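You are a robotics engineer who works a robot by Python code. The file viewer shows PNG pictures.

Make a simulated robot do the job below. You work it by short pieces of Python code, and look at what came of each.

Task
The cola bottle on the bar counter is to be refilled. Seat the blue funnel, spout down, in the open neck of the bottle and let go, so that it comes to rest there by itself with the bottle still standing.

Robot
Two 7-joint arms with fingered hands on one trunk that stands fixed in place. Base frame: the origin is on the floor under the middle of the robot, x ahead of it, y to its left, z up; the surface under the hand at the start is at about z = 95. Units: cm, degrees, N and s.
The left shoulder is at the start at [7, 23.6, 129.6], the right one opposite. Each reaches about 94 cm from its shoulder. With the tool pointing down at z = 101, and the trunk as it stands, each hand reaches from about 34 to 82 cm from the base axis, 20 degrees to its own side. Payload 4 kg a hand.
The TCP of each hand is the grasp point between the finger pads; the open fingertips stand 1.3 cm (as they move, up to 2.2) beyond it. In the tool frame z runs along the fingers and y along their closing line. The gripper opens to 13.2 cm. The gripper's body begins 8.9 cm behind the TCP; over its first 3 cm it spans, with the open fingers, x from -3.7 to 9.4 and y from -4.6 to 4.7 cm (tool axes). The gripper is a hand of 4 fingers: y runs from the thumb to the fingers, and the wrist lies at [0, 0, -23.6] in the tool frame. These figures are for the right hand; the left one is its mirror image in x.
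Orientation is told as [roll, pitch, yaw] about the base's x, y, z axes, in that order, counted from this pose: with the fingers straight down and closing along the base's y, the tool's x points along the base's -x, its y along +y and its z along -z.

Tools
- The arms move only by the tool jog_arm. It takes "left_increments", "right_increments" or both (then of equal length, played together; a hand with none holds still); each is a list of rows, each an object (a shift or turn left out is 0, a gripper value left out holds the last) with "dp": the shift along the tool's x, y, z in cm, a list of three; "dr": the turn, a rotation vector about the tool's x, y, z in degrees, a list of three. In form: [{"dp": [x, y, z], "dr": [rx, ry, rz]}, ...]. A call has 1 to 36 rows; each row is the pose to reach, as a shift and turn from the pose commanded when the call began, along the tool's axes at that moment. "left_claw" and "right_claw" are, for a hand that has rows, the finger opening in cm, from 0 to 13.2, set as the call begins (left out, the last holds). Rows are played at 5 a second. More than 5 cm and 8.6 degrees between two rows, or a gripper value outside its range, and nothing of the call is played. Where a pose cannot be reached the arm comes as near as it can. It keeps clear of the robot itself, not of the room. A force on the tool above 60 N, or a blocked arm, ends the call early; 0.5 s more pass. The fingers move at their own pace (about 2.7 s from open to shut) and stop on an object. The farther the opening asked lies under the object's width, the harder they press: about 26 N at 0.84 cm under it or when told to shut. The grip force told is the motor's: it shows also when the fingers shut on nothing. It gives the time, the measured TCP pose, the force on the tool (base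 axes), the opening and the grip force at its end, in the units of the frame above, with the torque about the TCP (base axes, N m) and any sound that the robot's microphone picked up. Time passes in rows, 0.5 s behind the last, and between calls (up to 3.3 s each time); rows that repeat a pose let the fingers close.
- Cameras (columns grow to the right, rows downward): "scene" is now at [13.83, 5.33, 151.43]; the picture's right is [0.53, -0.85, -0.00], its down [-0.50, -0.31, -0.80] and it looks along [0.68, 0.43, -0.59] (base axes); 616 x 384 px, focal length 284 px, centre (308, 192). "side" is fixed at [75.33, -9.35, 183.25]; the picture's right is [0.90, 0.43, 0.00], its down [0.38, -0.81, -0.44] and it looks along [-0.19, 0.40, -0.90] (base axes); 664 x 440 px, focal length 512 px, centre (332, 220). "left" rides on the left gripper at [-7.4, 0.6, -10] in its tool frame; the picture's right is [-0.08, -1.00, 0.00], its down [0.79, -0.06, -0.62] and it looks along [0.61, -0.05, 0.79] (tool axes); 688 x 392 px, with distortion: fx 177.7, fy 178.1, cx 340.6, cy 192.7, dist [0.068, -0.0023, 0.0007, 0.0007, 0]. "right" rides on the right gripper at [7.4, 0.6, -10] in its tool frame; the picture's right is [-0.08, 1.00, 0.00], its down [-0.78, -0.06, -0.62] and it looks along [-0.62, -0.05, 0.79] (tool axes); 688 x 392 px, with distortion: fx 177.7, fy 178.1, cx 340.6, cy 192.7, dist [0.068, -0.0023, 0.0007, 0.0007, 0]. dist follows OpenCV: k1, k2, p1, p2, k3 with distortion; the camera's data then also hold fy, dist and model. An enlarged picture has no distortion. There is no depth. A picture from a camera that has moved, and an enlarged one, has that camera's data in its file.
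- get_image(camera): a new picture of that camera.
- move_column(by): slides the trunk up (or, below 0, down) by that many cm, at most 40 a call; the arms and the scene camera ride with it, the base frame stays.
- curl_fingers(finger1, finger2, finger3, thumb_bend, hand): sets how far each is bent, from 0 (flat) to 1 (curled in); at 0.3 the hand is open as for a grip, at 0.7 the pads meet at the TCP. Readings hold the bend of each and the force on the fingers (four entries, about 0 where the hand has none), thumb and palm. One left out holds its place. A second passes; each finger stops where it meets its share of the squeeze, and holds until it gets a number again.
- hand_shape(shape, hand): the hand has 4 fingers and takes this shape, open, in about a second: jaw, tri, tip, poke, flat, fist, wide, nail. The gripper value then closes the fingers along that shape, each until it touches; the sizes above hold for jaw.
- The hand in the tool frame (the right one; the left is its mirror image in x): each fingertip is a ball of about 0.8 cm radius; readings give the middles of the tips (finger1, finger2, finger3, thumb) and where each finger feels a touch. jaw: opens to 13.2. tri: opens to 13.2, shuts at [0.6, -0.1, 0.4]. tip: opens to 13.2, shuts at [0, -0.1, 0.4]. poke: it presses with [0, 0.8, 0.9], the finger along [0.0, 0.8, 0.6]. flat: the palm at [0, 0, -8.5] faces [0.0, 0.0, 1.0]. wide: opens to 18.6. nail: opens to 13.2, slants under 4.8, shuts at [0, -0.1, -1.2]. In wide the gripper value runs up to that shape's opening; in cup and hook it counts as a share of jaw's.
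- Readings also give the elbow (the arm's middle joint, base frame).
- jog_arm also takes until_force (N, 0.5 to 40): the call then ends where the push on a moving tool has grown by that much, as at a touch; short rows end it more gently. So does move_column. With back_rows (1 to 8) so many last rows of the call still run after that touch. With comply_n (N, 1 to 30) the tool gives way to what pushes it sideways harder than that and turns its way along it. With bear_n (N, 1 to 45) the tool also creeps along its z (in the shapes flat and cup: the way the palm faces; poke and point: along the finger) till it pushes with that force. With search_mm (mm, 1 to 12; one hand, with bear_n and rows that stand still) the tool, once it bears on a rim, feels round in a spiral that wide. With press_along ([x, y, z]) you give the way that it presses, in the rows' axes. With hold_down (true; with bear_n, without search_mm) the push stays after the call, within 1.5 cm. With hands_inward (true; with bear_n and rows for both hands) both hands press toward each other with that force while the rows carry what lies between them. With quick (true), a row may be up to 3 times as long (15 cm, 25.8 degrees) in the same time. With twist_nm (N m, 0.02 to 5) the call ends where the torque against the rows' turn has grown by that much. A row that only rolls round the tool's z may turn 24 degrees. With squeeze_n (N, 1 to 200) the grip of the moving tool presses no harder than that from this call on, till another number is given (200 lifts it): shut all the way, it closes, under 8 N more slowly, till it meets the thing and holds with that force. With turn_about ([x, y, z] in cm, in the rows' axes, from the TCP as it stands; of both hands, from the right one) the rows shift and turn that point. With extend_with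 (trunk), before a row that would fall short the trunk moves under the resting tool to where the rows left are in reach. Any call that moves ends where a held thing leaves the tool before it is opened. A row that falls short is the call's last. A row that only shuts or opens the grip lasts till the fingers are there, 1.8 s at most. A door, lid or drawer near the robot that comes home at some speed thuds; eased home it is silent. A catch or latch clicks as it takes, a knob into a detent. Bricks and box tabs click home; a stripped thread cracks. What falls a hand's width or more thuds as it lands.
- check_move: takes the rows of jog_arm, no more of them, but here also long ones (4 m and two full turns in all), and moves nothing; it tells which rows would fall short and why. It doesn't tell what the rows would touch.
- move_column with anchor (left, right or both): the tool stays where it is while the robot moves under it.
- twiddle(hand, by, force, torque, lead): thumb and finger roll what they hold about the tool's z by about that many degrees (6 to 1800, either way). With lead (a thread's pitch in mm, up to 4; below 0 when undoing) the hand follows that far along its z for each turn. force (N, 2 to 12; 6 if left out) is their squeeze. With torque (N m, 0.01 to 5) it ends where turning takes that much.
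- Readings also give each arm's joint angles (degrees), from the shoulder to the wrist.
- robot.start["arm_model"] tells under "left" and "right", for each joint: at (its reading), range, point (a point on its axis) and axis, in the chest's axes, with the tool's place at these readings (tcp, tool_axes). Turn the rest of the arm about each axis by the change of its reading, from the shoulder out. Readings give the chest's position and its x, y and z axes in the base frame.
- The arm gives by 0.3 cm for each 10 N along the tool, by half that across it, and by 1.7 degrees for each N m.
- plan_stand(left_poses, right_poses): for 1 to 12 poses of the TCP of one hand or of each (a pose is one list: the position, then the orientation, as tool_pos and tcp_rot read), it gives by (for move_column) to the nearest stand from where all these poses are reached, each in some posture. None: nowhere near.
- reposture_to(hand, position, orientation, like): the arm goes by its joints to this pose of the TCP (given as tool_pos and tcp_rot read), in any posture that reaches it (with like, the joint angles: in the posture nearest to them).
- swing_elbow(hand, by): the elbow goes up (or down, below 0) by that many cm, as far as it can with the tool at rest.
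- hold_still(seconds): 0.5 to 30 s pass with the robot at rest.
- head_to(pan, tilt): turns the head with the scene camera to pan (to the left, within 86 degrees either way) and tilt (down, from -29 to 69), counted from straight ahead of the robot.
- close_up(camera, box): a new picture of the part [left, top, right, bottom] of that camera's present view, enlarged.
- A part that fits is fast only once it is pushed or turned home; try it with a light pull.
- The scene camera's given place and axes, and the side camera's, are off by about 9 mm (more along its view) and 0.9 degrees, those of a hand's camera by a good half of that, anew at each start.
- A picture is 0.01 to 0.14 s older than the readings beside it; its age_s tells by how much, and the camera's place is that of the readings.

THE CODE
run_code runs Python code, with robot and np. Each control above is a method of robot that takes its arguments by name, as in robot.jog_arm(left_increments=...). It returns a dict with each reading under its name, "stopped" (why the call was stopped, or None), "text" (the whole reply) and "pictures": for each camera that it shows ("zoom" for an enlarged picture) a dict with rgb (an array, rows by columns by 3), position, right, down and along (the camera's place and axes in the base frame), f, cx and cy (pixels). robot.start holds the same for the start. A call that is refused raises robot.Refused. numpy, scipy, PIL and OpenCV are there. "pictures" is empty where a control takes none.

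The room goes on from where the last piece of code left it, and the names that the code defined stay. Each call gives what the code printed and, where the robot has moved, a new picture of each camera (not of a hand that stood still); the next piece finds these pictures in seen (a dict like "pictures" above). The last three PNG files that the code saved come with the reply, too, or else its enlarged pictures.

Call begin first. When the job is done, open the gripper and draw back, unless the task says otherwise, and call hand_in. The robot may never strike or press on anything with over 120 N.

Request:
begin()

```text
The code runs in /workdir/runs/start0.
t: 0.0
left_tool_pos: [51.21, 44.2, 123.91]
left_tcp_rot: [-0.1, 0.1, -0.1]
left_ft_force: [-0.3, -0.5, -0.6]
left_moment: [0.04, 0.04, 0.01]
left_opening: 13.18
left_gripper_force: 0.1
left_shape: jaw
left_bend: [0.3, 0.3, 0.3, 0.3]
left_finger forces: [0.1, 0.0, 0.0, 0.1, 0.0, 0.1]
left_fingertips: [[-2.25, 7.36, 0.5], [0.03, 7.42, 0.51], [2.24, 7.4, 0.58], [-0.01, -7.64, 0.35]]
left_joint angles: [-20.6, 146.4, 13.7, 88.9, -70.6, 51.5, -153.5]
left_elbow: [20.02, 42.38, 156.04]
right_tool_pos: [55.18, -9.4, 113.69]
right_tcp_rot: [-0.1, 0.2, -0.1]
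right_ft_force: [0.3, 0.0, -0.2]
right_moment: [0.02, 0.01, 0.01]
right_opening: 13.2
right_gripper_force: 0.0
right_shape: jaw
right_bend: [0.3, 0.3, 0.3, 0.3]
right_finger forces: [0.0, 0.0, 0.0, 0.1, 0.1, 0.0]
right_fingertips: [[2.24, 7.47, 0.52], [0.02, 7.36, 0.49], [-2.31, 7.26, 0.53], [0.0, -7.54, 0.45]]
right_joint angles: [120.1, 19.2, -107.3, 89.5, -83.7, 28.2, 67.5]
right_elbow: [36.5, -32.09, 145.73]
trunk travel left (down, up): [-77.5, 16.5]
chest position: [0.54, 0.11, 129.49]
chest axes: [[1.0, 0.0, -0.0036], [0.0, 1.0, -0.001], [0.0036, 0.001, 1.0]]
head pan, tilt: [32.0, 36.3]
at 0 s; pictures: scene, right, left, side
```

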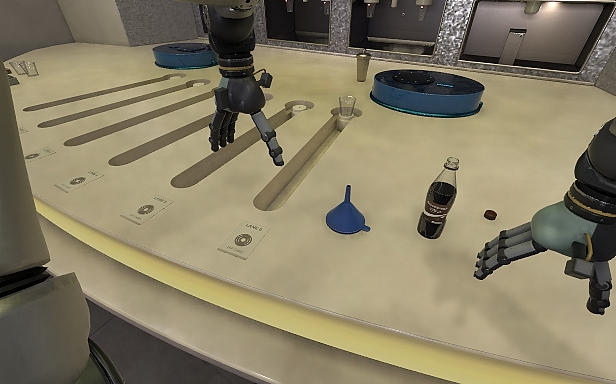

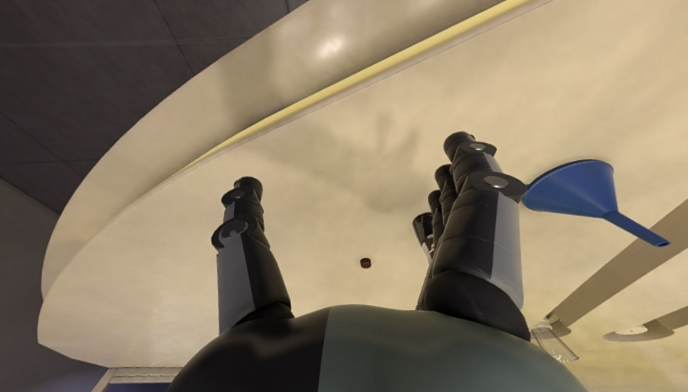

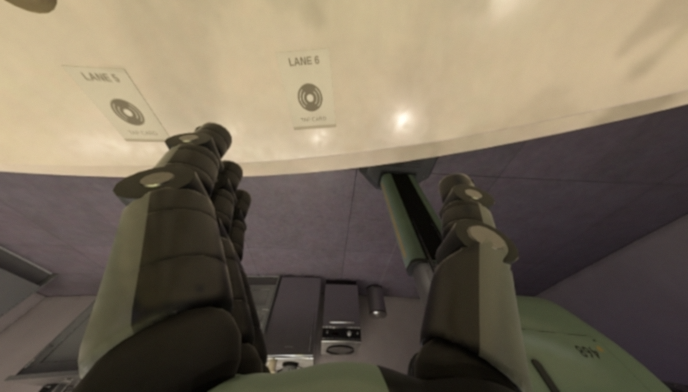

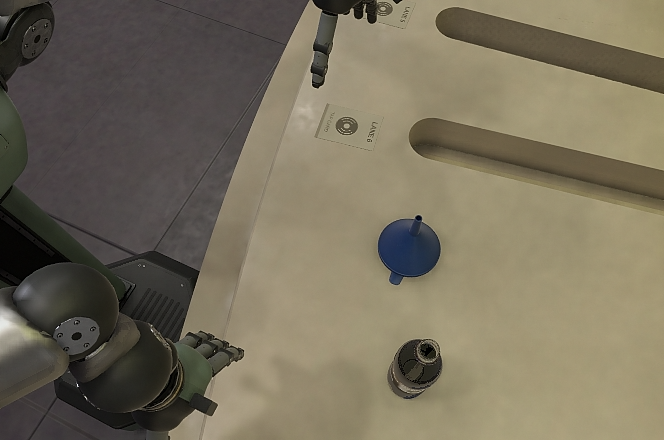

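```python
from PIL import Image
import json
print(robot.start.keys())
print(robot.start['arm_model'])
Z={}
def zoom(cam,box,name):
    r=robot.close_up(camera=cam,box=box)
    p=r['pictures']['zoom']
    Z[name]=p
    Image.fromarray(p['rgb']).save(name+'.png')
    print(name,p['rgb'].shape,{k:v for k,v in p.items() if k!='rgb'})
    return p
zoom('scene',[310,170,400,245],'z1')
zoom('scene',[390,145,510,250],'z2')
zoom('side',[360,200,460,300],'z3')
```

```text
dict_keys(['stopped', 'text', 't', 'left_tool_pos', 'left_tcp_rot', 'left_ft_force', 'left_moment', 'left_opening', 'left_gripper_force', 'left_shape', 'left_bend', 'left_finger forces', 'left_fingertips', 'left_joint angles', 'left_elbow', 'right_tool_pos', 'right_tcp_rot', 'right_ft_force', 'right_moment', 'right_opening', 'right_gripper_force', 'right_shape', 'right_bend', 'right_finger forces', 'right_fingertips', 'right_joint angles', 'right_elbow', 'trunk travel left (down, up)', 'chest position', 'chest axes', 'head pan, tilt', 'pictures', 'arm_model'])
{'left': {'at': [-20.62, 146.36, 13.75, 88.94, -70.61, 51.48, -153.55], 'range': [[-66.0, 170.0], [-23.0, 147.0], [-147.0, 147.0], [2.0, 144.0], [-84.0, 84.0], [-115.0, 115.0], [-172.0, 172.0]], 'point': [[6.53, 16.09, 0.07], [6.53, 23.42, 0.08], [9.56, 29.18, 8.21], [19.62, 42.01, 26.52], [47.41, 38.51, 23.35], [50.18, 44.01, 18.49], [50.21, 44.02, 12.99]], 'axis': [[0.0, -1.0, -0.001], [0.9372, 0.0004, -0.3487], [-0.2903, -0.5532, -0.7808], [0.0351, 0.8093, -0.5864], [-0.2726, -0.5567, -0.7847], [-0.8953, 0.4455, -0.005], [-0.0061, -0.001, 1.0]], 'slides': [False, False, False, False, False, False, False], 'tcp': [50.32, 44.04, -5.15], 'tool_axes': [[-1.0, 0.0, -0.0061], [0.0, 1.0, 0.001], [0.0061, 0.001, -1.0]]}, 'right': {'at': [120.11, 19.23, -107.32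, 89.52, -83.71, 28.18, 67.53], 'range': [[-66.0, 170.0], [-23.0, 147.0], [-147.0, 147.0], [2.0, 144.0], [-84.0, 84.0], [-115.0, 115.0], [-172.0, 172.0]], 'point': [[6.53, -16.36, 0.03], [6.53, -23.69, 0.03], [15.03, -27.12, 4.99], [36.17, -32.32, 16.26], [50.73, -8.2, 15.14], [54.19, -9.61, 8.24], [54.23, -9.61, 2.74]], 'axis': [[0.0, -1.0, -0.001], [0.5047, 0.0009, -0.8633], [0.8151, -0.3299, 0.4762], [-0.3971, 0.2802, 0.8739], [0.8115, -0.3374, 0.477], [0.3825, 0.924, 0.0029], [0.0062, 0.0006, -1.0]], 'slides': [False, False, False, False, False, False, False], 'tcp': [54.34, -9.6, -15.39], 'tool_axes': [[-1.0, 0.0004, -0.0062], [0.0004, 1.0, 0.0006], [0.0062, 0.0006, -1.0]]}}
z1 (384, 616, 3) {'position': array([ 13.83,   5.33, 151.43]), 'right': array([ 0.5298, -0.8481, -0.001 ]), 'down': array([-0.5045, -0.3142, -0.8042]), 'along': array([ 0.6817,  0.4266, -0.5944]), 'f': 1456.3, 'cx': 67.4, 'cy': 112.6, 'age_s': 0.024}
z2 (384, 616, 3) {'position': array([ 13.83,   5.33, 151.43]), 'right': array([ 0.5298, -0.8481, -0.001 ]), 'down': array([-0.5045, -0.3142, -0.8042]), 'along': array([ 0.6817,  0.4266, -0.5944]), 'f': 1040.2, 'cx': -211.3, 'cy': 171.9, 'age_s': 0.024}
z3 (440, 664, 3) {'position': array([ 75.33,  -9.35, 183.25]), 'right': array([0.9049, 0.4256, 0.    ]), 'down': array([ 0.3819, -0.8121, -0.4413]), 'along': array([-0.1878,  0.3993, -0.8974]), 'f': 2254.7, 'cx': -11.2, 'cy': 88.0, 'age_s': 0.017}
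at 0 s; pictures: z1.png, z2.png, z3.png
```

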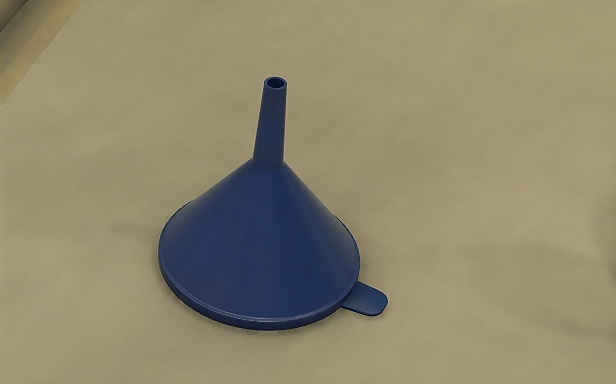

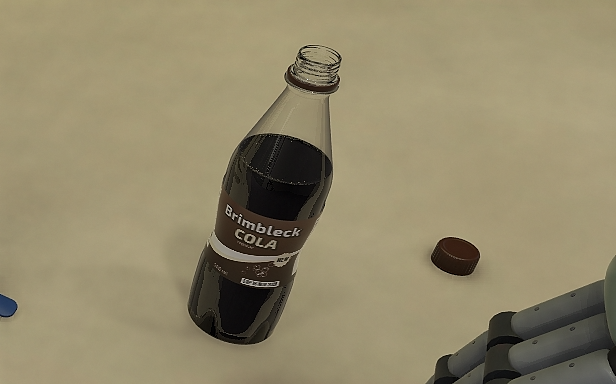

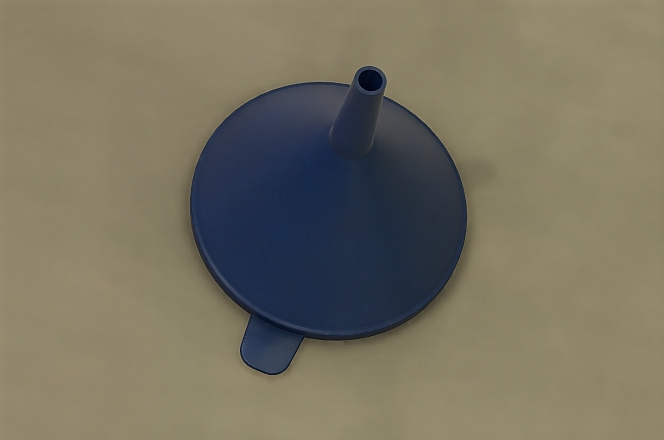

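```python
zoom('side',[365,320,465,410],'z4')
zoom('right',[500,140,688,280],'z5')
import cv2
def ray(p,u,v):
    if 'dist' in p and p.get('dist') is not None:
        K=np.array([[p['f'],0,p['cx']],[0,p.get('fy',p['f']),p['cy']],[0,0,1]])
        x,y=cv2.undistortPoints(np.array([[[u,v]]],float),K,np.array(p['dist'],float))[0,0]
    else:
        x=(u-p['cx'])/p['f'];y=(v-p['cy'])/p['f']
    d=np.array(p['along'])+x*np.array(p['right'])+y*np.array(p['down'])
    return np.array(p['position'],float),d/np.linalg.norm(d)
def tri(*rs):
    A=np.zeros((3,3));b=np.zeros(3)
    for o,d in rs:
        M=np.eye(3)-np.outer(d,d);A+=M;b+=M@o
    x=np.linalg.solve(A,b)
    return x,[round(float(np.linalg.norm((np.eye(3)-np.outer(d,d))@(x-o))),2) for o,d in rs]
def onz(p,u,v,z):
    o,d=ray(p,u,v);return o+d*(z-o[2])/d[2]
def proj(p,X):
    X=np.array(X,float)-np.array(p['position'])
    x=X@np.array(p['right']);y=X@np.array(p['down']);z=X@np.array(p['along'])
    x=x/z;y=y/z
    if p.get('dist') is not None:
        k1,k2,p1,p2,k3=p['dist'];r2=x*x+y*y
        s=1+k1*r2+k2*r2*r2
        x,y=x*s+2*p1*x*y+p2*(r2+2*x*x),y*s+p1*(r2+2*y*y)+2*p2*x*y
    return np.stack([p['cx']+p['f']*x,p['cy']+p.get('fy',p['f'])*y],-1)
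print('spout',tri(ray(Z['z1'],275,83),ray(Z['z3'],371,79)))
print('tab',tri(ray(Z['z1'],382,308),ray(Z['z3'],260,371)))
```

```text
z4 (440, 664, 3) {'position': array([ 75.33,  -9.35, 183.25]), 'right': array([0.9049, 0.4256, 0.    ]), 'down': array([ 0.3819, -0.8121, -0.4413]), 'along': array([-0.1878,  0.3993, -0.8974]), 'f': 2505.3, 'cx': -73.8, 'cy': -488.9, 'age_s': 0.017}
z5 (389, 688, 3) {'position': array([ 47.76,  -8.81, 123.93]), 'right': array([ 0.0764,  0.9971, -0.0018]), 'down': array([ 0.7859, -0.0591,  0.6156]), 'along': array([ 0.6137, -0.0484, -0.7881]), 'f': 523.6, 'cx': -288.1, 'cy': 147.2, 'age_s': 0.044}
spout (array([ 72.31944201,  29.80082194, 107.72512965]), [0.78, 0.78])
tab (array([72.423393  , 22.13976234, 95.20012507]), [0.68, 0.68])
at 0 s; pictures: z4.png, z5.png
```

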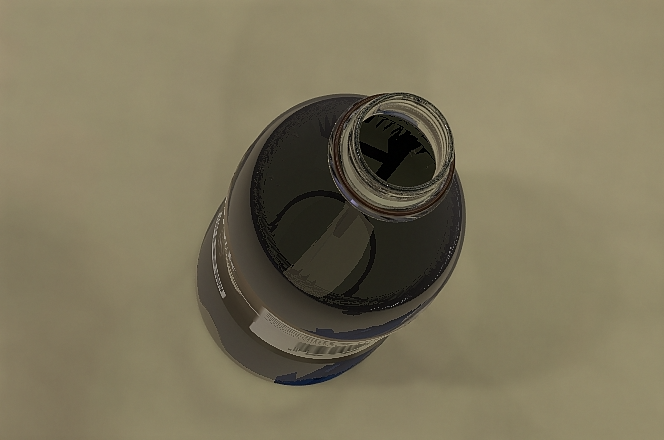

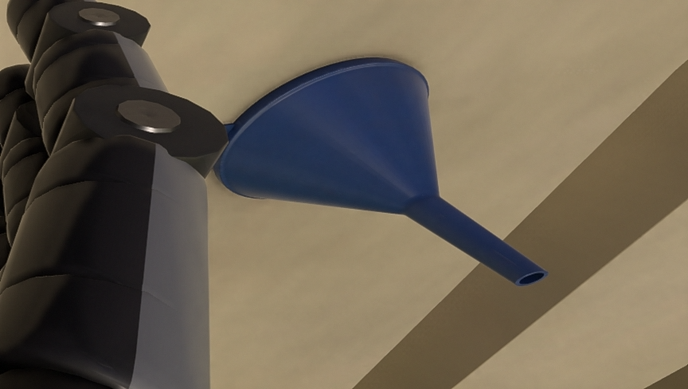

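```python
print('spout3',tri(ray(Z['z1'],275,83),ray(Z['z3'],371,79),ray(Z['z5'],532,278)))
print('spout r-side',tri(ray(Z['z3'],371,79),ray(Z['z5'],532,278)))
print('spout r-scene',tri(ray(Z['z1'],275,83),ray(Z['z5'],532,278)))
print('neck',tri(ray(Z['z2'],319,57),ray(Z['z4'],404,143)))
def fitc(P):
    P=np.array(P)[:,:2];A=np.c_[2*P,np.ones(len(P))];s=np.linalg.lstsq(A,(P**2).sum(1),rcond=None)[0]
    return s[:2],np.sqrt(s[2]+s[0]**2+s[1]**2)
for z in (95,95.5,96):
    print(z,fitc([onz(Z['z3'],u,v,z) for u,v in [(191,205),(467,215),(322,82),(335,335),(230,119),(430,128),(230,292),(425,300)]]))
    print(z,fitc([onz(Z['z1'],u,v,z) for u,v in [(159,250),(360,264),(260,321),(190,202),(335,217),(200,303),(320,311)]]))
    print(z,fitc([onz(Z['z5'],u,v,z) for u,v in [(380,64),(300,84),(240,135),(218,172),(428,90),(245,197)]]))
print('cap',onz(Z['z2'],455,262,95))
print('bottle base', onz(Z['z2'],232,312,96),onz(Z['z4'],293,292,97))
print(onz(Z['z1'],382,308,95.2),onz(Z['z3'],260,371,95.2))
```

```text
spout3 (array([ 72.17120467,  29.91780165, 107.55364335]), [0.84, 0.76, 0.36])
spout r-side (array([ 72.33699531,  30.95654948, 107.07385991]), [0.09, 0.09])
spout r-scene (array([ 71.09597682,  28.65839868, 108.10940655]), [0.14, 0.14])
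neck (array([ 80.48641905,   7.81946665, 118.14407643]), [0.6, 0.6])
95 (array([72.30247301, 31.04267299]), np.float64(5.819948227645629))
95 (array([73.00375775, 29.33108981]), np.float64(5.725176153869765))
95 (array([72.59162645, 31.15246992]), np.float64(5.800077858985828))
95.5 (array([72.31962614, 30.81381932]), np.float64(5.786974016725139))
95.5 (array([72.47944659, 29.11842731]), np.float64(5.674448029167542))
95.5 (array([72.16245904, 30.46179467]), np.float64(5.699834549981774))
96 (array([72.33677927, 30.58496564]), np.float64(5.753999805803516))
96 (array([71.95513543, 28.9057648 ]), np.float64(5.623719904465481))
96 (array([71.73329163, 29.77111942]), np.float64(5.599591240977192))
cap [96.80395788 -6.88356815 95.        ]
bottle base [80.01226424  7.13120638 96.        ] [80.64057366  8.02420908 97.        ]
[72.13619717 21.43649948 95.2       ] [72.46313811 22.86148539 95.2       ]
at 0 s; pictures: none, as the robot has not moved
```

```python
from scipy.spatial.transform import Rotation as Rot, Slerp
R0=np.diag([-1.,1,-1])
def RM(rpy): return Rot.from_euler('xyz',rpy,degrees=True).as_matrix()@R0
def RPY(R): return Rot.from_matrix(R@R0.T).as_euler('xyz',degrees=True)
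S=dict(robot.start)
def upd(r):
    S.update({k:v for k,v in r.items() if k not in('pictures',)});return r
def pose(h): return np.array(S[h+'_tool_pos'],float),RM(S[h+'_tcp_rot'])
def show(h):
    print('t',S.get('t'),'stopped',S.get('stopped'))
    for k in ['tool_pos','tcp_rot','ft_force','moment','opening','gripper_force','finger forces','fingertips','joint angles','elbow']:
        print(' ',k,S.get(h+'_'+k))
    print('  chest',S['chest position'])
def rows_to(h,p1,R1,step=3.,ang=6.,n=None,frm=None):
    p0,Ra=frm if frm is not None else pose(h)
    if R1 is None:R1=Ra
    dp=Ra.T@(np.array(p1,float)-p0);dr=Rot.from_matrix(Ra.T@R1).as_rotvec(degrees=True)
    if n is None:n=max(1,int(np.ceil(max(np.linalg.norm(dp)/step,np.linalg.norm(dr)/ang))))
    return [{'dp':(dp*(i+1)/n).tolist(),'dr':(dr*(i+1)/n).tolist()} for i in range(n)]
def go(h,p1,R1=None,step=3.,ang=6.,n=None,claw=None,**kw):
    rows=rows_to(h,p1,R1,step,ang,n)
    a={h+'_increments':rows}
    if claw is not None:a[h+'_claw']=claw
    r=upd(robot.jog_arm(**a,**kw))
    if r['stopped']:print('STOP',r['stopped'])
    return r
AM=robot.start['arm_model']
def fk(h,q):
    m=AM[h];T=np.eye(4);pts=[]
    for i in range(7):
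        a=np.array(m['axis'][i]);a=a/np.linalg.norm(a);p=np.array(m['point'][i])
        pts.append((T@np.r_[p,1])[:3])
        Rr=Rot.from_rotvec(a*np.radians(q[i]-m['at'][i])).as_matrix()
        M=np.eye(4);M[:3,:3]=Rr;M[:3,3]=p-Rr@p;T=T@M
    C=np.array(S['chest axes']).T;c=np.array(S['chest position'])
    tcp=(T@np.r_[m['tcp'],1])[:3];Rt=T[:3,:3]@np.array(m['tool_axes']).T
    return c+C@tcp,C@Rt,[c+C@x for x in pts]
print(fk('left',S['left_joint angles'])[:2])
from scipy.optimize import least_squares
def ik(h,p,R,q0,w=0.002):
    rg=np.array(AM[h]['range'])
    def f(q):
        a,b,_=fk(h,q)
        return np.r_[a-p,Rot.from_matrix(b.T@R).as_rotvec(degrees=True)*0.5,w*(q-np.array(q0))]
    s=least_squares(f,np.clip(q0,rg[:,0]+1,rg[:,1]-1),bounds=(rg[:,0],rg[:,1]))
    return s.x,np.linalg.norm(s.fun[:6])
r=upd(robot.hand_shape(shape='tip',hand='left'));print(r['text'])
Rg=RM([0,-85,0])
print(robot.check_move(left_increments=rows_to('left',[60,30.5,112],Rg,n=10))['text'])
```

```text
(array([ 50.84874121,  44.1714346 , 124.1449203 ]), array([[-1.00001971e+00, -1.57591058e-03,  2.87228619e-03],
       [-1.58412045e-03,  9.99999616e-01,  5.27662946e-04],
       [-2.87311695e-03,  5.23121359e-04, -1.00002182e+00]]))
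t: 0.9
left_tool_pos: [51.18, 44.23, 123.89]
left_tcp_rot: [-0.1, 0.1, -0.1]
left_ft_force: [-0.2, -0.4, -1.0]
left_moment: [0.03, 0.03, -0.01]
left_opening: 13.19
left_gripper_force: 0.0
left_shape: tip
left_bend: [0.05, 0.3, 0.05, 0.25]
left_finger forces: [0.0, 0.1, 0.0, 0.0, 0.1, 0.1]
left_fingertips: [[-2.39, 9.85, -0.9], [0.03, 7.42, 0.51], [2.4, 9.92, -0.87], [-0.01, -7.55, 0.29]]
left_joint angles: [-20.6, 146.4, 13.7, 88.9, -70.6, 51.6, -153.6]
left_elbow: [20.14, 42.42, 155.91]
right_tool_pos: [55.15, -9.39, 113.72]
right_tcp_rot: [-0.1, 0.2, -0.1]
right_ft_force: [-0.7, 0.2, 1.1]
right_moment: [0.01, -0.01, -0.01]
right_opening: 13.2
right_gripper_force: 0.0
right_shape: jaw
right_bend: [0.3, 0.3, 0.3, 0.3]
right_finger forces: [0.1, 0.0, 0.0, 0.0, 0.2, 0.0]
right_fingertips: [[2.24, 7.47, 0.52], [0.02, 7.36, 0.49], [-2.31, 7.26, 0.53], [0.0, -7.54, 0.45]]
right_joint angles: [120.1, 19.2, -107.3, 89.5, -83.8, 28.3, 67.5]
right_elbow: [36.66, -32.09, 145.98]
trunk travel left (down, up): [-77.5, 16.5]
chest position: [0.54, 0.11, 129.49]
chest axes: [[1.0, 0.0, -0.0036], [0.0, 1.0, -0.001], [0.0036, 0.001, 1.0]]
head pan, tilt: [32.0, 36.3]
left hand would fall short: row 9, 10 (row 9: joint 7 at its end (1 is at the shoulder); short by 0.4 cm and 2.0 degrees; another posture of the arm reaches the last pose; with extend_with the robot looks for a place from which the rows are in reach)
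left fingertips at the last pose, as now bent (base frame): [[59.2, 40.4, 114.5], [60.4, 37.9, 112.1], [58.8, 40.4, 109.9], [60.2, 22.9, 112.1]]
at 1 s; pictures: scene, side
```

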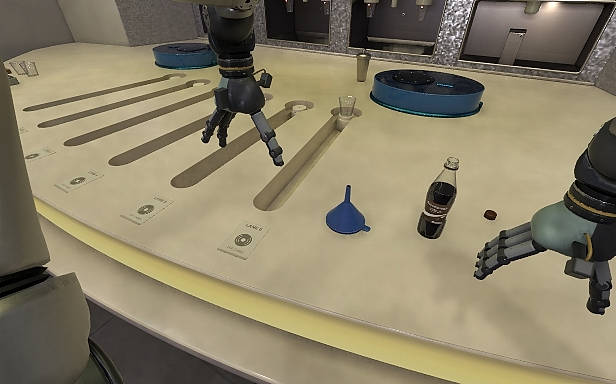

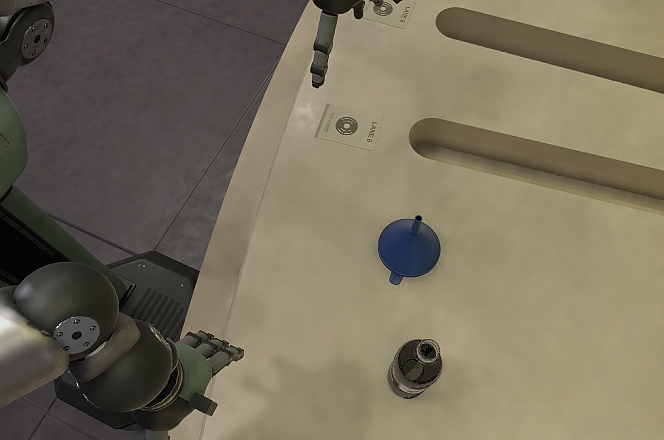

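```python
rng=np.random.default_rng(0)
def sols(h,p,R,N=40):
    rg=np.array(AM[h]['range']);out=[]
    for i in range(N):
        q0=rng.uniform(rg[:,0],rg[:,1]);q,e=ik(h,np.array(p,float),R,q0,w=0.0005)
        if e<0.1:
            out.append((q,fk(h,q)[2][3],np.min(np.minimum(q-rg[:,0],rg[:,1]-q))))
    out.sort(key=lambda t:t[0][2]);return out
np.set_printoptions(precision=2,suppress=True,linewidth=160)
def Rh(yaw,tilt,roll): # level hand: heading yaw, tilt down, roll about own z (0: left camera up)
    return RM([0,-90+tilt,yaw])@Rot.from_euler('z',roll,degrees=True).as_matrix()
for name,p,R in [('grasp',[72,30.5,103.5],Rh(0,5,0)),('flip',[80.5,8,121],Rh(-20,-5,180))]:
    print(name)
    for q,e,m in sols('left',p,R,30):print(q.round(0),e.round(0),round(m))
```

```text
grasp
[  79.   56. -124.  101.   48.  -42.  166.] [ 28.  51. 124.] 6
[ 55.  59. -91. 102.  40. -36. 154.] [ 24.  52. 118.] 18
[ 45.  58. -78. 103.  37. -34. 150.] [ 22.  51. 115.] 22
[  8.  28. -13. 104.   8. -25. 117.] [14. 39. 99.] 40
[  6.  20.  -5. 104.   1. -25. 110.] [14. 35. 97.] 40
[  7.   5.   9. 104. -11. -25.  98.] [14. 27. 96.] 28
[  7.   1.  12. 104. -13. -26.  95.] [15. 25. 95.] 24
[ 16. -21.  36. 103. -31. -31.  75.] [19. 13. 98.] 2
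[ 18. -23.  39. 103. -33. -32.  73.] [20. 12. 99.] 0
[ 18. -23.  39. 103. -33. -32.  73.] [20. 12. 99.] 0
flip
[ 112.   24. -147.   91.   36.  -45.   22.] [ 38.  36. 139.] 0
[ 112.   24. -147.   91.   36.  -45.   22.] [ 38.  36. 139.] 0
[ 107.   29. -137.   92.   34.  -42.   13.] [ 38.  38. 136.] 10
[  91.   37. -113.   92.   29.  -35.   -4.] [ 37.  42. 129.] 34
[  86.   38. -106.   92.   27.  -34.   -8.] [ 36.  42. 127.] 41
[  82.   38. -101.   93.   25.  -33.  -11.] [ 36.  43. 125.] 46
[ 76.  39. -91.  93.  23. -31. -17.] [ 35.  43. 122.] 51
[ 72.  38. -85.  93.  21. -30. -20.] [ 35.  43. 121.] 51
[ 66.  38. -77.  93.  18. -29. -25.] [ 34.  42. 118.] 51
[ 59.  36. -66.  93.  15. -28. -31.] [ 33.  41. 115.] 51
[ 31.  -7.  -1.  93. -18. -29. -85.] [ 27.  19. 102.] 16
[ 31. -18.  11.  93. -24. -32. -97.] [ 27.  13. 103.] 5
at 1 s; pictures: none, as the robot has not moved
```

```python
p=np.array([60,38,124.]);R=Rh(0,8,0)
q,e=ik('left',p,R,[45,58,-78,110,37,-34,150]);print(q,e,fk('left',q)[2][3])
r=upd(robot.reposture_to(hand='left',position=p.tolist(),orientation=RPY(R).tolist(),like=q.tolist()))
show('left')
```

```text
[ 145.39  102.29 -147.    135.06   -5.61  -38.81  172.  ] 1.643313579165592 [  5.98  57.83 123.32]
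Traceback (most recent call last):
  File "code6", line 4, in <module>
    r=upd(robot.reposture_to(hand='left',position=p.tolist(),orientation=RPY(R).tolist(),like=q.tolist()))
          ~~~~~~~~~~~~~~~~~~^^^^^^^^^^^^^^^^^^^^^^^^^^^^^^^^^^^^^^^^^^^^^^^^^^^^^^^^^^^^^^^^^^^^^^^^^^^^^
Refused: it found no way there; nothing moved
at 1 s; pictures: scene, side
```

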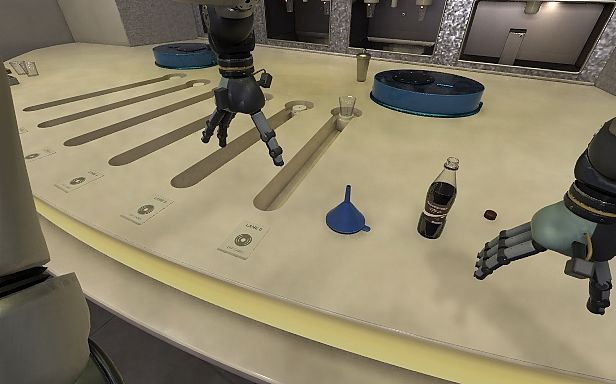

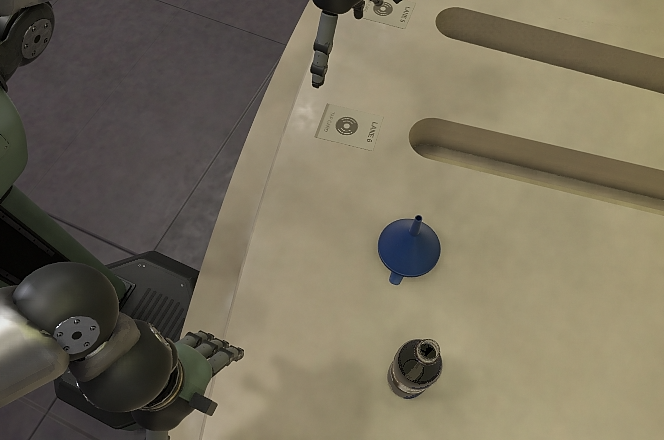

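```python
p=np.array([72,42,122.]);R=Rh(0,10,0)
for q,e,m in sols('left',p,R,20):print(q.round(0),e.round(0),round(m))
print()
R=Rh(0,10,180)
for q,e,m in sols('left',p,R,20):print(q.round(0),e.round(0),round(m))
# jog path: swing up while rolling the way that frees joint 7
p0,Ra=pose('left')
def path1(n=30):
    out=[]
    for i in range(1,n+1):
        s=i/n
        out.append((p0+(p-p0)*s,Rh(0,90-80*s,-150*s)))
    return out
def torows(h,path):
    p0,Ra=pose(h)
    return [{'dp':(Ra.T@(np.array(a)-p0)).tolist(),'dr':Rot.from_matrix(Ra.T@b).as_rotvec(degrees=True).tolist()} for a,b in path]
q=np.array(S['left_joint angles'])
for a,b in path1(10):
    q,e=ik('left',a,b,q,w=0.01);print(q.round(0),round(e,2),fk('left',q)[2][3].round(0))
print(robot.check_move(left_increments=torows('left',path1()))['text'])
```

```text
[ 120.   77. -129.  110.   -3.  -29. -171.] [ 17.  57. 133.] 1
[ 114.   78. -122.  110.   -4.  -29. -172.] [ 17.  57. 132.] 0
[ 114.   78. -122.  110.   -4.  -29. -172.] [ 17.  57. 132.] 0
[ 114.   78. -122.  110.   -4.  -29. -172.] [ 17.  57. 132.] 0
[ 32.  70. -22. 109. -20. -32. 171.] [ 16.  56. 120.] 1
[ -33.  147.  -14.  109.   31.  -35. -135.] [ 25.  43. 152.] 0
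[ 24.  56.  -3. 109. -30. -35. 160.] [ 18.  52. 113.] 12
[ -31.  128.    1.  110.   18.  -31. -150.] [ 21.  51. 146.] 19
[ 25.  34.  14. 108. -44. -42. 144.] [ 22.  44. 105.] 28
[ 26.  28.  19. 107. -48. -45. 138.] [ 23.  41. 104.] 34
[ 27.  25.  21. 107. -49. -46. 136.] [ 24.  39. 103.] 35
[ 31.  14.  30. 107. -55. -51. 126.] [ 27.  33. 103.] 29
[ 36.   6.  37. 106. -58. -56. 118.] [ 29.  29. 103.] 26
[ 60. -23.  70. 108. -47. -75.  65.] [ 36.  13. 114.] 0
[ 60. -23.  70. 108. -47. -75.  65.] [ 36.  13. 114.] 0
[ 60. -23.  70. 108. -47. -75.  65.] [ 36.  13. 114.] 0
[ 60. -23.  70. 108. -47. -75.  65.] [ 36.  13. 114.] 0
[ 138.    8.  147.  107.   47.  -45. -115.] [ 32.  30. 153.] 0

[ 135.   73. -147.  110.    1.  -29.   13.] [ 17.  56. 136.] 0
[  97.   80. -101.  110.   -6.  -30.    5.] [ 16.  57. 130.] 34
[  96.   80. -100.  110.   -7.  -30.    5.] [ 16.  57. 130.] 34
[ 95.  80. -99. 110.  -7. -30.   5.] [ 16.  57. 130.] 34
[ 86.  80. -89. 110.  -8. -30.   4.] [ 16.  57. 129.] 34
[ 66.  79. -67. 110. -11. -30.   1.] [ 16.  57. 127.] 34
[ 57.  78. -55. 110. -12. -30.  -1.] [ 16.  57. 126.] 34
[ 50.  77. -47. 110. -14. -30.  -2.] [ 16.  57. 125.] 34
[ 25.  61.  -9. 109. -26. -34. -15.] [ 17.  54. 115.] 35
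[-31. 140.  -9. 109.  26. -34.  39.] [ 23.  46. 150.] 7
[ 24.  41.   9. 108. -39. -39. -31.] [ 20.  47. 107.] 36
[ 25.  31.  17. 108. -46. -43. -39.] [ 22.  42. 104.] 36
[ 26.  30.  17. 108. -46. -44. -40.] [ 23.  42. 104.] 36
[-66. 102.  59. 110.  -4. -29.   8.] [ 17.  57. 132.] 0
[  60.  -23.   70.  108.  -47.  -75. -115.] [ 36.  13. 114.] 0
[138.   8. 147. 107.  47. -45.  65.] [ 32.  30. 153.] 0
[138.   8. 147. 107.  47. -45.  65.] [ 32.  30. 153.] 0
[ -19.  140.   19.   92.  -68.   42. -134.] 0.01 [ 19.  45. 154.]
[ -18.  134.   23.   96.  -66.   33. -115.] 0.01 [ 17.  48. 152.]
[-17. 128.  25. 100. -63.  24. -97.] 0.01 [ 16.  50. 150.]
[-17. 123.  27. 104. -60.  14. -81.] 0.01 [ 16.  52. 148.]
[-18. 118.  29. 107. -55.   5. -66.] 0.01 [ 15.  54. 145.]
[-20. 113.  30. 110. -50.  -4. -53.] 0.01 [ 15.  55. 143.]
[-24. 109.  31. 112. -42. -13. -42.] 0.01 [ 15.  56. 140.]
[-29. 106.  32. 113. -31. -20. -32.] 0.01 [ 15.  56. 138.]
[-36. 105.  33. 112. -17. -26. -24.] 0.01 [ 15.  57. 137.]
[-46. 106.  33. 110.   1. -29. -17.] 0.01 [ 17.  56. 136.]
every row is in reach
left fingertips at the last pose, as now bent (base frame): [[69.8, 34.6, 115.5], [71.8, 35.6, 118.4], [70.5, 32.2, 119.4], [72.8, 48.5, 125.9]]
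at 1 s; pictures: scene, side
```

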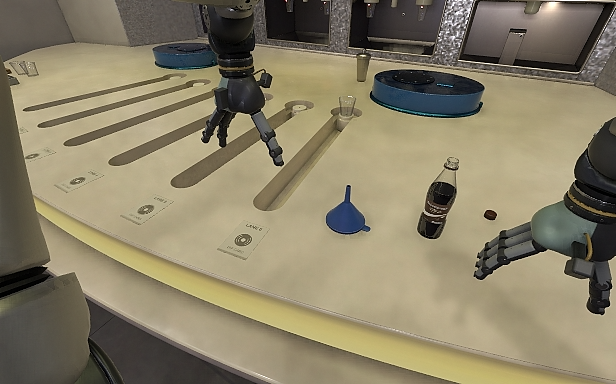

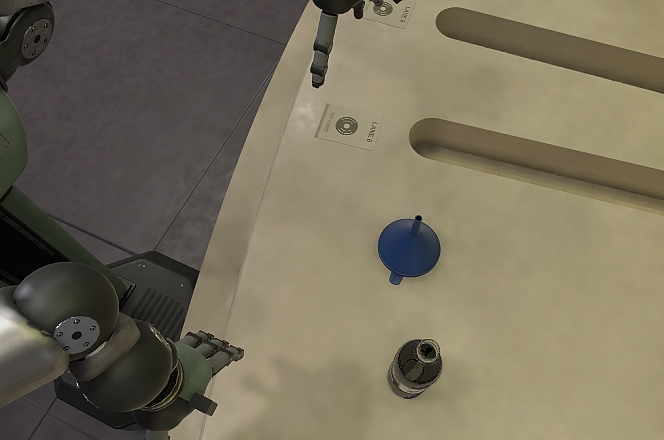

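```python
r=upd(robot.jog_arm(left_increments=torows('left',path1())));show('left')
r=upd(robot.swing_elbow(hand='left',by=118-S['left_elbow'][2]));print(r['text'][:300]);show('left')
```

```text
t 8.2 stopped None
  tool_pos [71.9, 42.12, 122.14]
  tcp_rot [-70.8, 58.4, 106.8]
  ft_force [0.2, 0.2, -0.1]
  moment [0.0, -0.03, -0.02]
  opening 13.19
  gripper_force 0.1
  finger forces [0.1, 0.1, 0.0, 0.0, 0.0, 0.1]
  fingertips [[-2.35, 10.11, -1.19], [0.03, 7.42, 0.51], [2.36, 10.02, -1.11], [0.06, -7.64, 0.42]]
  joint angles [-45.6, 105.4, 34.2, 111.1, 0.6, -30.2, -17.8]
  elbow [16.83, 56.51, 135.27]
  chest [0.46, 0.14, 129.75]
t: 9.2
left_tool_pos: [72.0, 41.95, 122.16]
left_tcp_rot: [-70.8, 58.4, 106.8]
left_ft_force: [-0.1, 0.4, -0.1]
left_moment: [-0.01, 0.01, -0.01]
left_opening: 13.19
left_gripper_force: 0.0
left_shape: tip
left_bend: [0.01, 0.3, 0.01, 0.3]
left_finger forces: [0.0, 0.0, 0.1, 0.1, 0.0, 0.0]
left_fing
t 9.2 stopped None
  tool_pos [72.0, 41.95, 122.16]
  tcp_rot [-70.8, 58.4, 106.8]
  ft_force [-0.1, 0.4, -0.1]
  moment [-0.01, 0.01, -0.01]
  opening 13.19
  gripper_force 0.0
  finger forces [0.0, 0.0, 0.1, 0.1, 0.0, 0.0]
  fingertips [[-2.35, 10.11, -1.19], [0.03, 7.42, 0.51], [2.36, 10.02, -1.11], [0.06, -7.64, 0.42]]
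  joint angles [-55.3, 102.5, 48.1, 111.1, -3.8, -30.2, -20.0]
  elbow [16.3, 57.15, 132.54]
  chest [0.47, 0.21, 129.01]
at 9 s; pictures: scene, left, side
```

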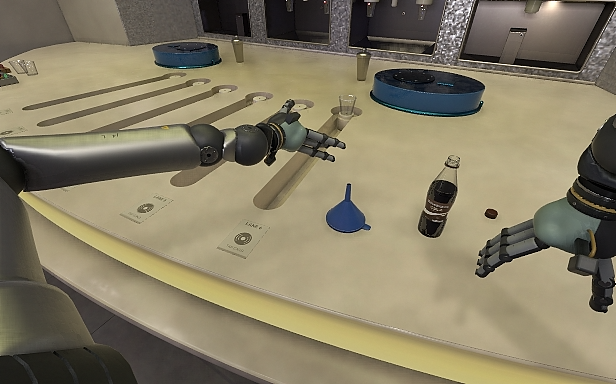

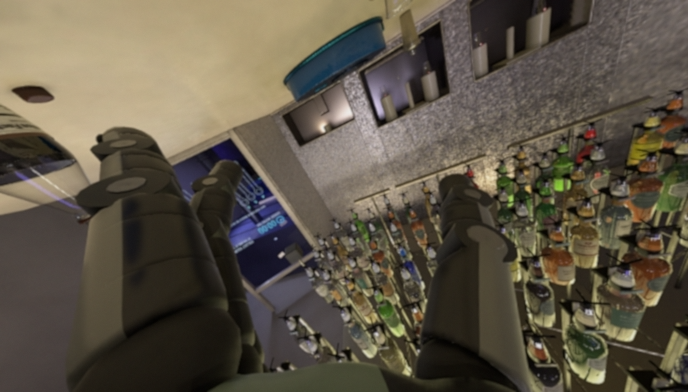

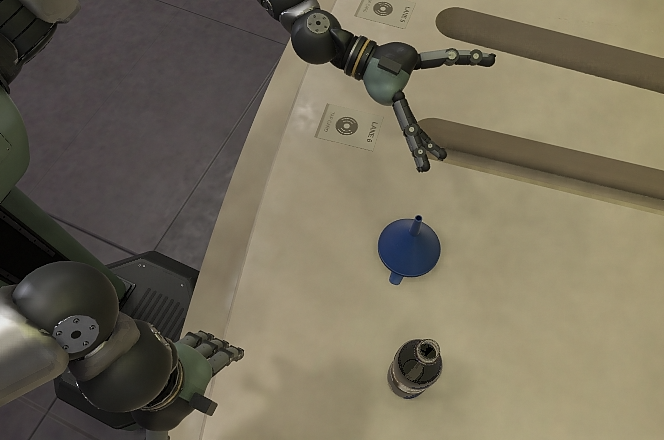

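```python
p=np.array([72,42,122.]);R=Rh(0,10,-180)
q,e=ik('left',p,R,[35,68,-25,109,-20,-32,-8],w=0.003);print(q,e,fk('left',q)[2][3])
try:
    r=upd(robot.reposture_to(hand='left',position=p.tolist(),orientation=RPY(R).tolist(),like=q.tolist()))
    show('left')
except robot.Refused as ex: print(ex)
zoom('scene',[210,70,370,190],'z6');zoom('side',[300,0,520,180],'z7')
```

```text
[ 33.86  70.49 -24.55 109.49 -20.3  -31.85  -7.52] 9.23762563204808e-05 [ 16.52  55.93 119.97]
t 13.0 stopped None
  tool_pos [72.07, 41.87, 122.04]
  tcp_rot [0.6, 80.1, -179.4]
  ft_force [-0.5, 0.3, -0.7]
  moment [0.01, 0.02, 0.01]
  opening 13.19
  gripper_force 0.1
  finger forces [0.0, 0.0, 0.1, 0.1, 0.0, 0.0]
  fingertips [[-2.35, 10.11, -1.19], [0.03, 7.42, 0.51], [2.36, 10.02, -1.11], [0.06, -7.64, 0.42]]
  joint angles [34.1, 71.6, -25.3, 110.4, -19.5, -32.1, -6.6]
  elbow [16.38, 55.98, 120.56]
  chest [0.48, 0.2, 129.0]
z6 (384, 616, 3) {'position': array([ 13.83,   5.38, 150.89]), 'right': array([ 0.53, -0.85, -0.  ]), 'down': array([-0.5 , -0.31, -0.8 ]), 'along': array([ 0.68,  0.43, -0.59]), 'f': 910.2, 'cx': 365.6, 'cy': 390.4, 'age_s': 0.019}
z7 (440, 664, 3) {'position': array([ 75.33,  -9.35, 183.25]), 'right': array([0.9 , 0.43, 0.  ]), 'down': array([ 0.38, -0.81, -0.44]), 'along': array([-0.19,  0.4 , -0.9 ]), 'f': 1252.6, 'cx': 141.3, 'cy': 537.8, 'age_s': 0.045}
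at 13 s; pictures: scene, left, side, z6.png, z7.png
```

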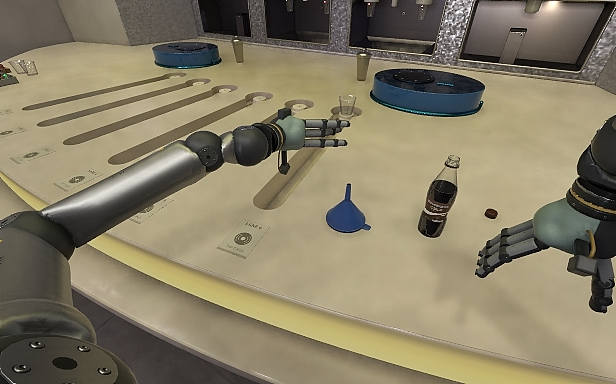

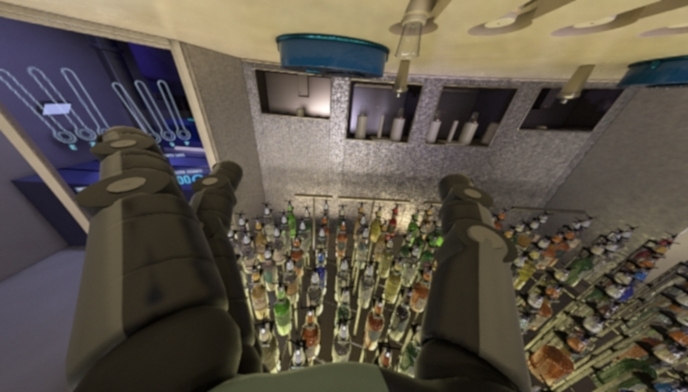

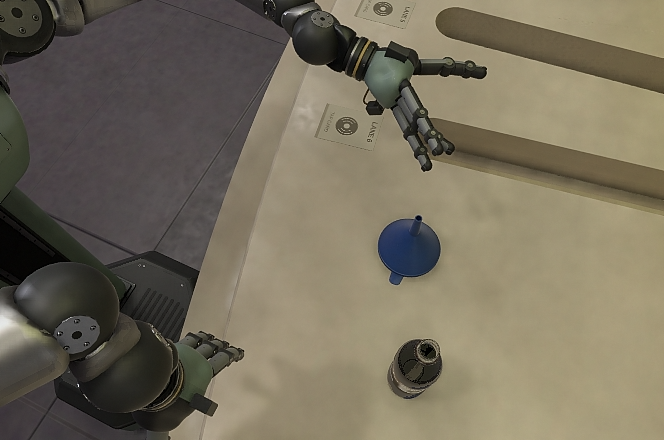

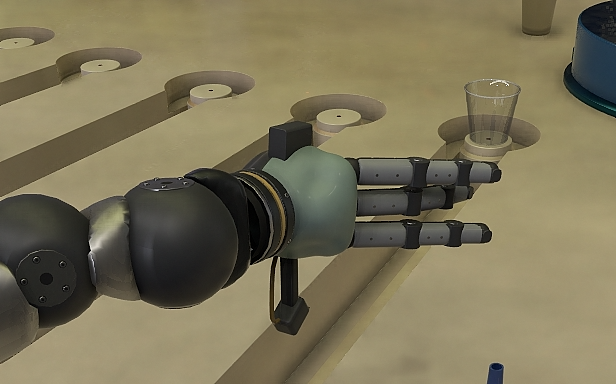

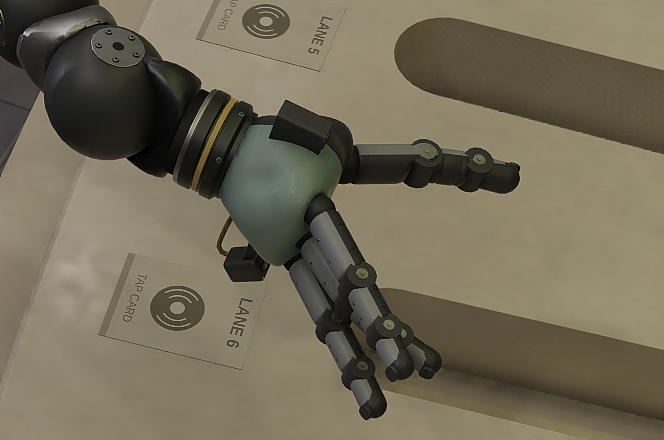

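```python
def simpath(h,path,every=3):
    q=np.array(S[h+'_joint angles'])
    for i,(a,b) in enumerate(path):
        q,e=ik(h,np.array(a),b,q,w=0.01)
        if i%every==every-1:print(q.round(0),round(e,2),fk(h,q)[2][3].round(0))
p0,_=pose('left')
pa=[(p0+(np.array([68,36,120])-p0)*s,Rh(0,10,-180-140*s)) for s in np.arange(1,21)/20]
simpath('left',pa,5)
print(robot.check_move(left_increments=torows('left',pa))['text'])
upd(robot.jog_arm(left_increments=torows('left',pa)));show('left')
rows=rows_to('left',[64,30.5,111],Rh(0,10,0),step=2,ang=5)
t=robot.check_move(left_increments=rows)['text'];print(t)
if 'every row' in t:
    upd(robot.jog_arm(left_increments=rows));show('left')
```

```text
[ 29.  68. -18. 113. -22. -35.  25.] 0.0 [ 16.  55. 118.]
[ 23.  62. -10. 115. -24. -38.  56.] 0.0 [ 16.  54. 115.]
[ 19.  54.  -2. 118. -28. -42.  86.] 0.0 [ 17.  51. 110.]
[ 17.  43.   5. 121. -33. -46. 113.] 0.0 [ 17.  48. 106.]
every row is in reach
left fingertips at the last pose, as now bent (base frame): [[68.3, 42.4, 128.3], [69.3, 41.8, 124.6], [67.7, 45.3, 124.8], [67.5, 30.3, 115.1]]
t 17.4 stopped None
  tool_pos [68.08, 36.09, 119.92]
  tcp_rot [74.2, -49.2, -78.2]
  ft_force [0.5, 0.1, 0.1]
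  moment [0.01, 0.0, -0.01]
  opening 13.19
  gripper_force 0.0
  finger forces [0.0, 0.0, 0.0, 0.0, 0.1, 0.0]
  fingertips [[-2.35, 10.11, -1.19], [0.03, 7.42, 0.51], [2.36, 10.02, -1.11], [0.06, -7.64, 0.42]]
  joint angles [16.2, 45.1, 4.5, 121.4, -33.5, -45.8, 116.1]
  elbow [16.7, 48.39, 106.72]
  chest [0.41, 0.12, 128.93]
every row is in reach
left fingertips at the last pose, as now bent (base frame): [[63.2, 40.7, 113.5], [64.4, 38.0, 111.0], [62.4, 40.7, 109.0], [64.3, 23.0, 110.9]]
t 19.5 stopped None
  tool_pos [63.84, 30.7, 111.1]
  tcp_rot [3.1, -80.1, -2.9]
  ft_force [-0.1, 0.8, 0.1]
  moment [-0.03, 0.06, 0.01]
  opening 13.19
  gripper_force 0.0
  finger forces [0.0, 0.0, 0.1, 0.0, 0.1, 0.0]
  fingertips [[-2.35, 10.11, -1.19], [0.03, 7.42, 0.51], [2.36, 10.02, -1.11], [0.06, -7.64, 0.42]]
  joint angles [-0.4, 26.0, 2.7, 127.9, -9.4, -46.0, 121.5]
  elbow [10.15, 39.0, 98.07]
  chest [0.47, 0.09, 128.95]
at 20 s; pictures: scene, left, side
```

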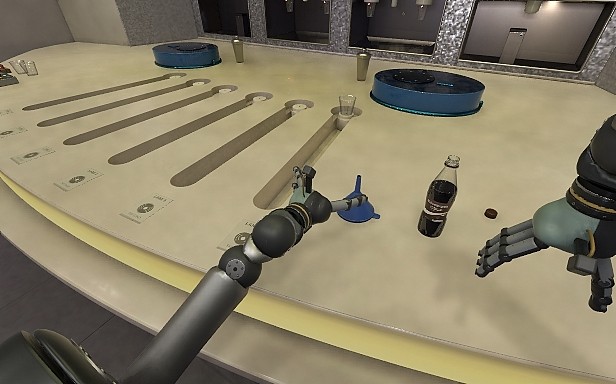

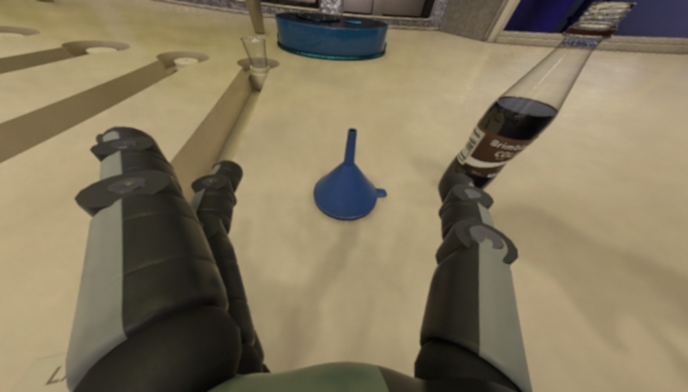

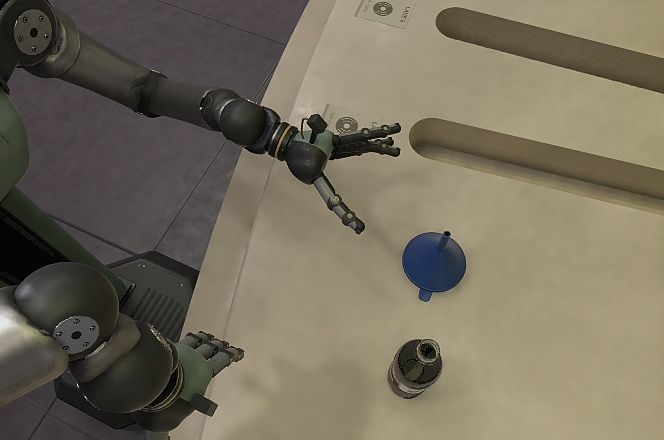

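```python
print([l for l in S['text'].split('\n') if not l.startswith(('left_','right_'))])
r=upd(robot.swing_elbow(hand='left',by=12));show('left')
zoom('left',[290,115,410,235],'a1');zoom('side',[385,215,485,315],'a2');zoom('right',[480,140,688,300],'a3')
```

```text
['t: 19.5', "left joints allow a turn about the tool's z of: [320.0, -70.0]", 'trunk travel left (down, up): [-77.0, 17.0]', 'chest position: [0.47, 0.09, 128.95]', 'chest axes: [[1.0, 0.0, -0.003], [0.0, 1.0, -0.0006], [0.003, 0.0006, 1.0]]', 'head pan, tilt: [32.0, 36.3]']
t 21.2 stopped None
  tool_pos [63.88, 30.72, 111.1]
  tcp_rot [3.5, -80.1, -3.3]
  ft_force [-0.1, 0.2, -0.7]
  moment [0.01, -0.03, -0.01]
  opening 13.19
  gripper_force 0.0
  finger forces [0.1, 0.1, 0.0, 0.0, 0.0, 0.1]
  fingertips [[-2.35, 10.11, -1.19], [0.03, 7.42, 0.51], [2.36, 10.02, -1.11], [0.06, -7.64, 0.42]]
  joint angles [7.2, 57.8, -23.4, 127.8, 13.1, -46.3, 140.3]
  elbow [12.34, 52.47, 109.91]
  chest [0.47, 0.16, 129.1]
a1 (389, 688, 3) {'position': array([ 55.38,  31.1 , 119.83]), 'right': array([ 0.02, -1.  ,  0.07]), 'down': array([-0.74, -0.06, -0.67]), 'along': array([ 0.67, -0.04, -0.74]), 'f': 582.3, 'cx': 314.0, 'cy': 250.8, 'age_s': 0.015}
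a2 (440, 664, 3) {'position': array([ 75.33,  -9.35, 183.25]), 'right': array([0.9 , 0.43, 0.  ]), 'down': array([ 0.38, -0.81, -0.44]), 'along': array([-0.19,  0.4 , -0.9 ]), 'f': 2254.7, 'cx': -121.2, 'cy': 22.0, 'age_s': 0.017}
a3 (389, 688, 3) {'position': array([ 47.89,  -8.8 , 123.86]), 'right': array([ 0.08,  1.  , -0.  ]), 'down': array([ 0.79, -0.06,  0.62]), 'along': array([ 0.61, -0.05, -0.79]), 'f': 456.0, 'cx': -162.1, 'cy': 129.4, 'age_s': 0.045}
at 21 s; pictures: scene, side, a1.png, a2.png, a3.png
```

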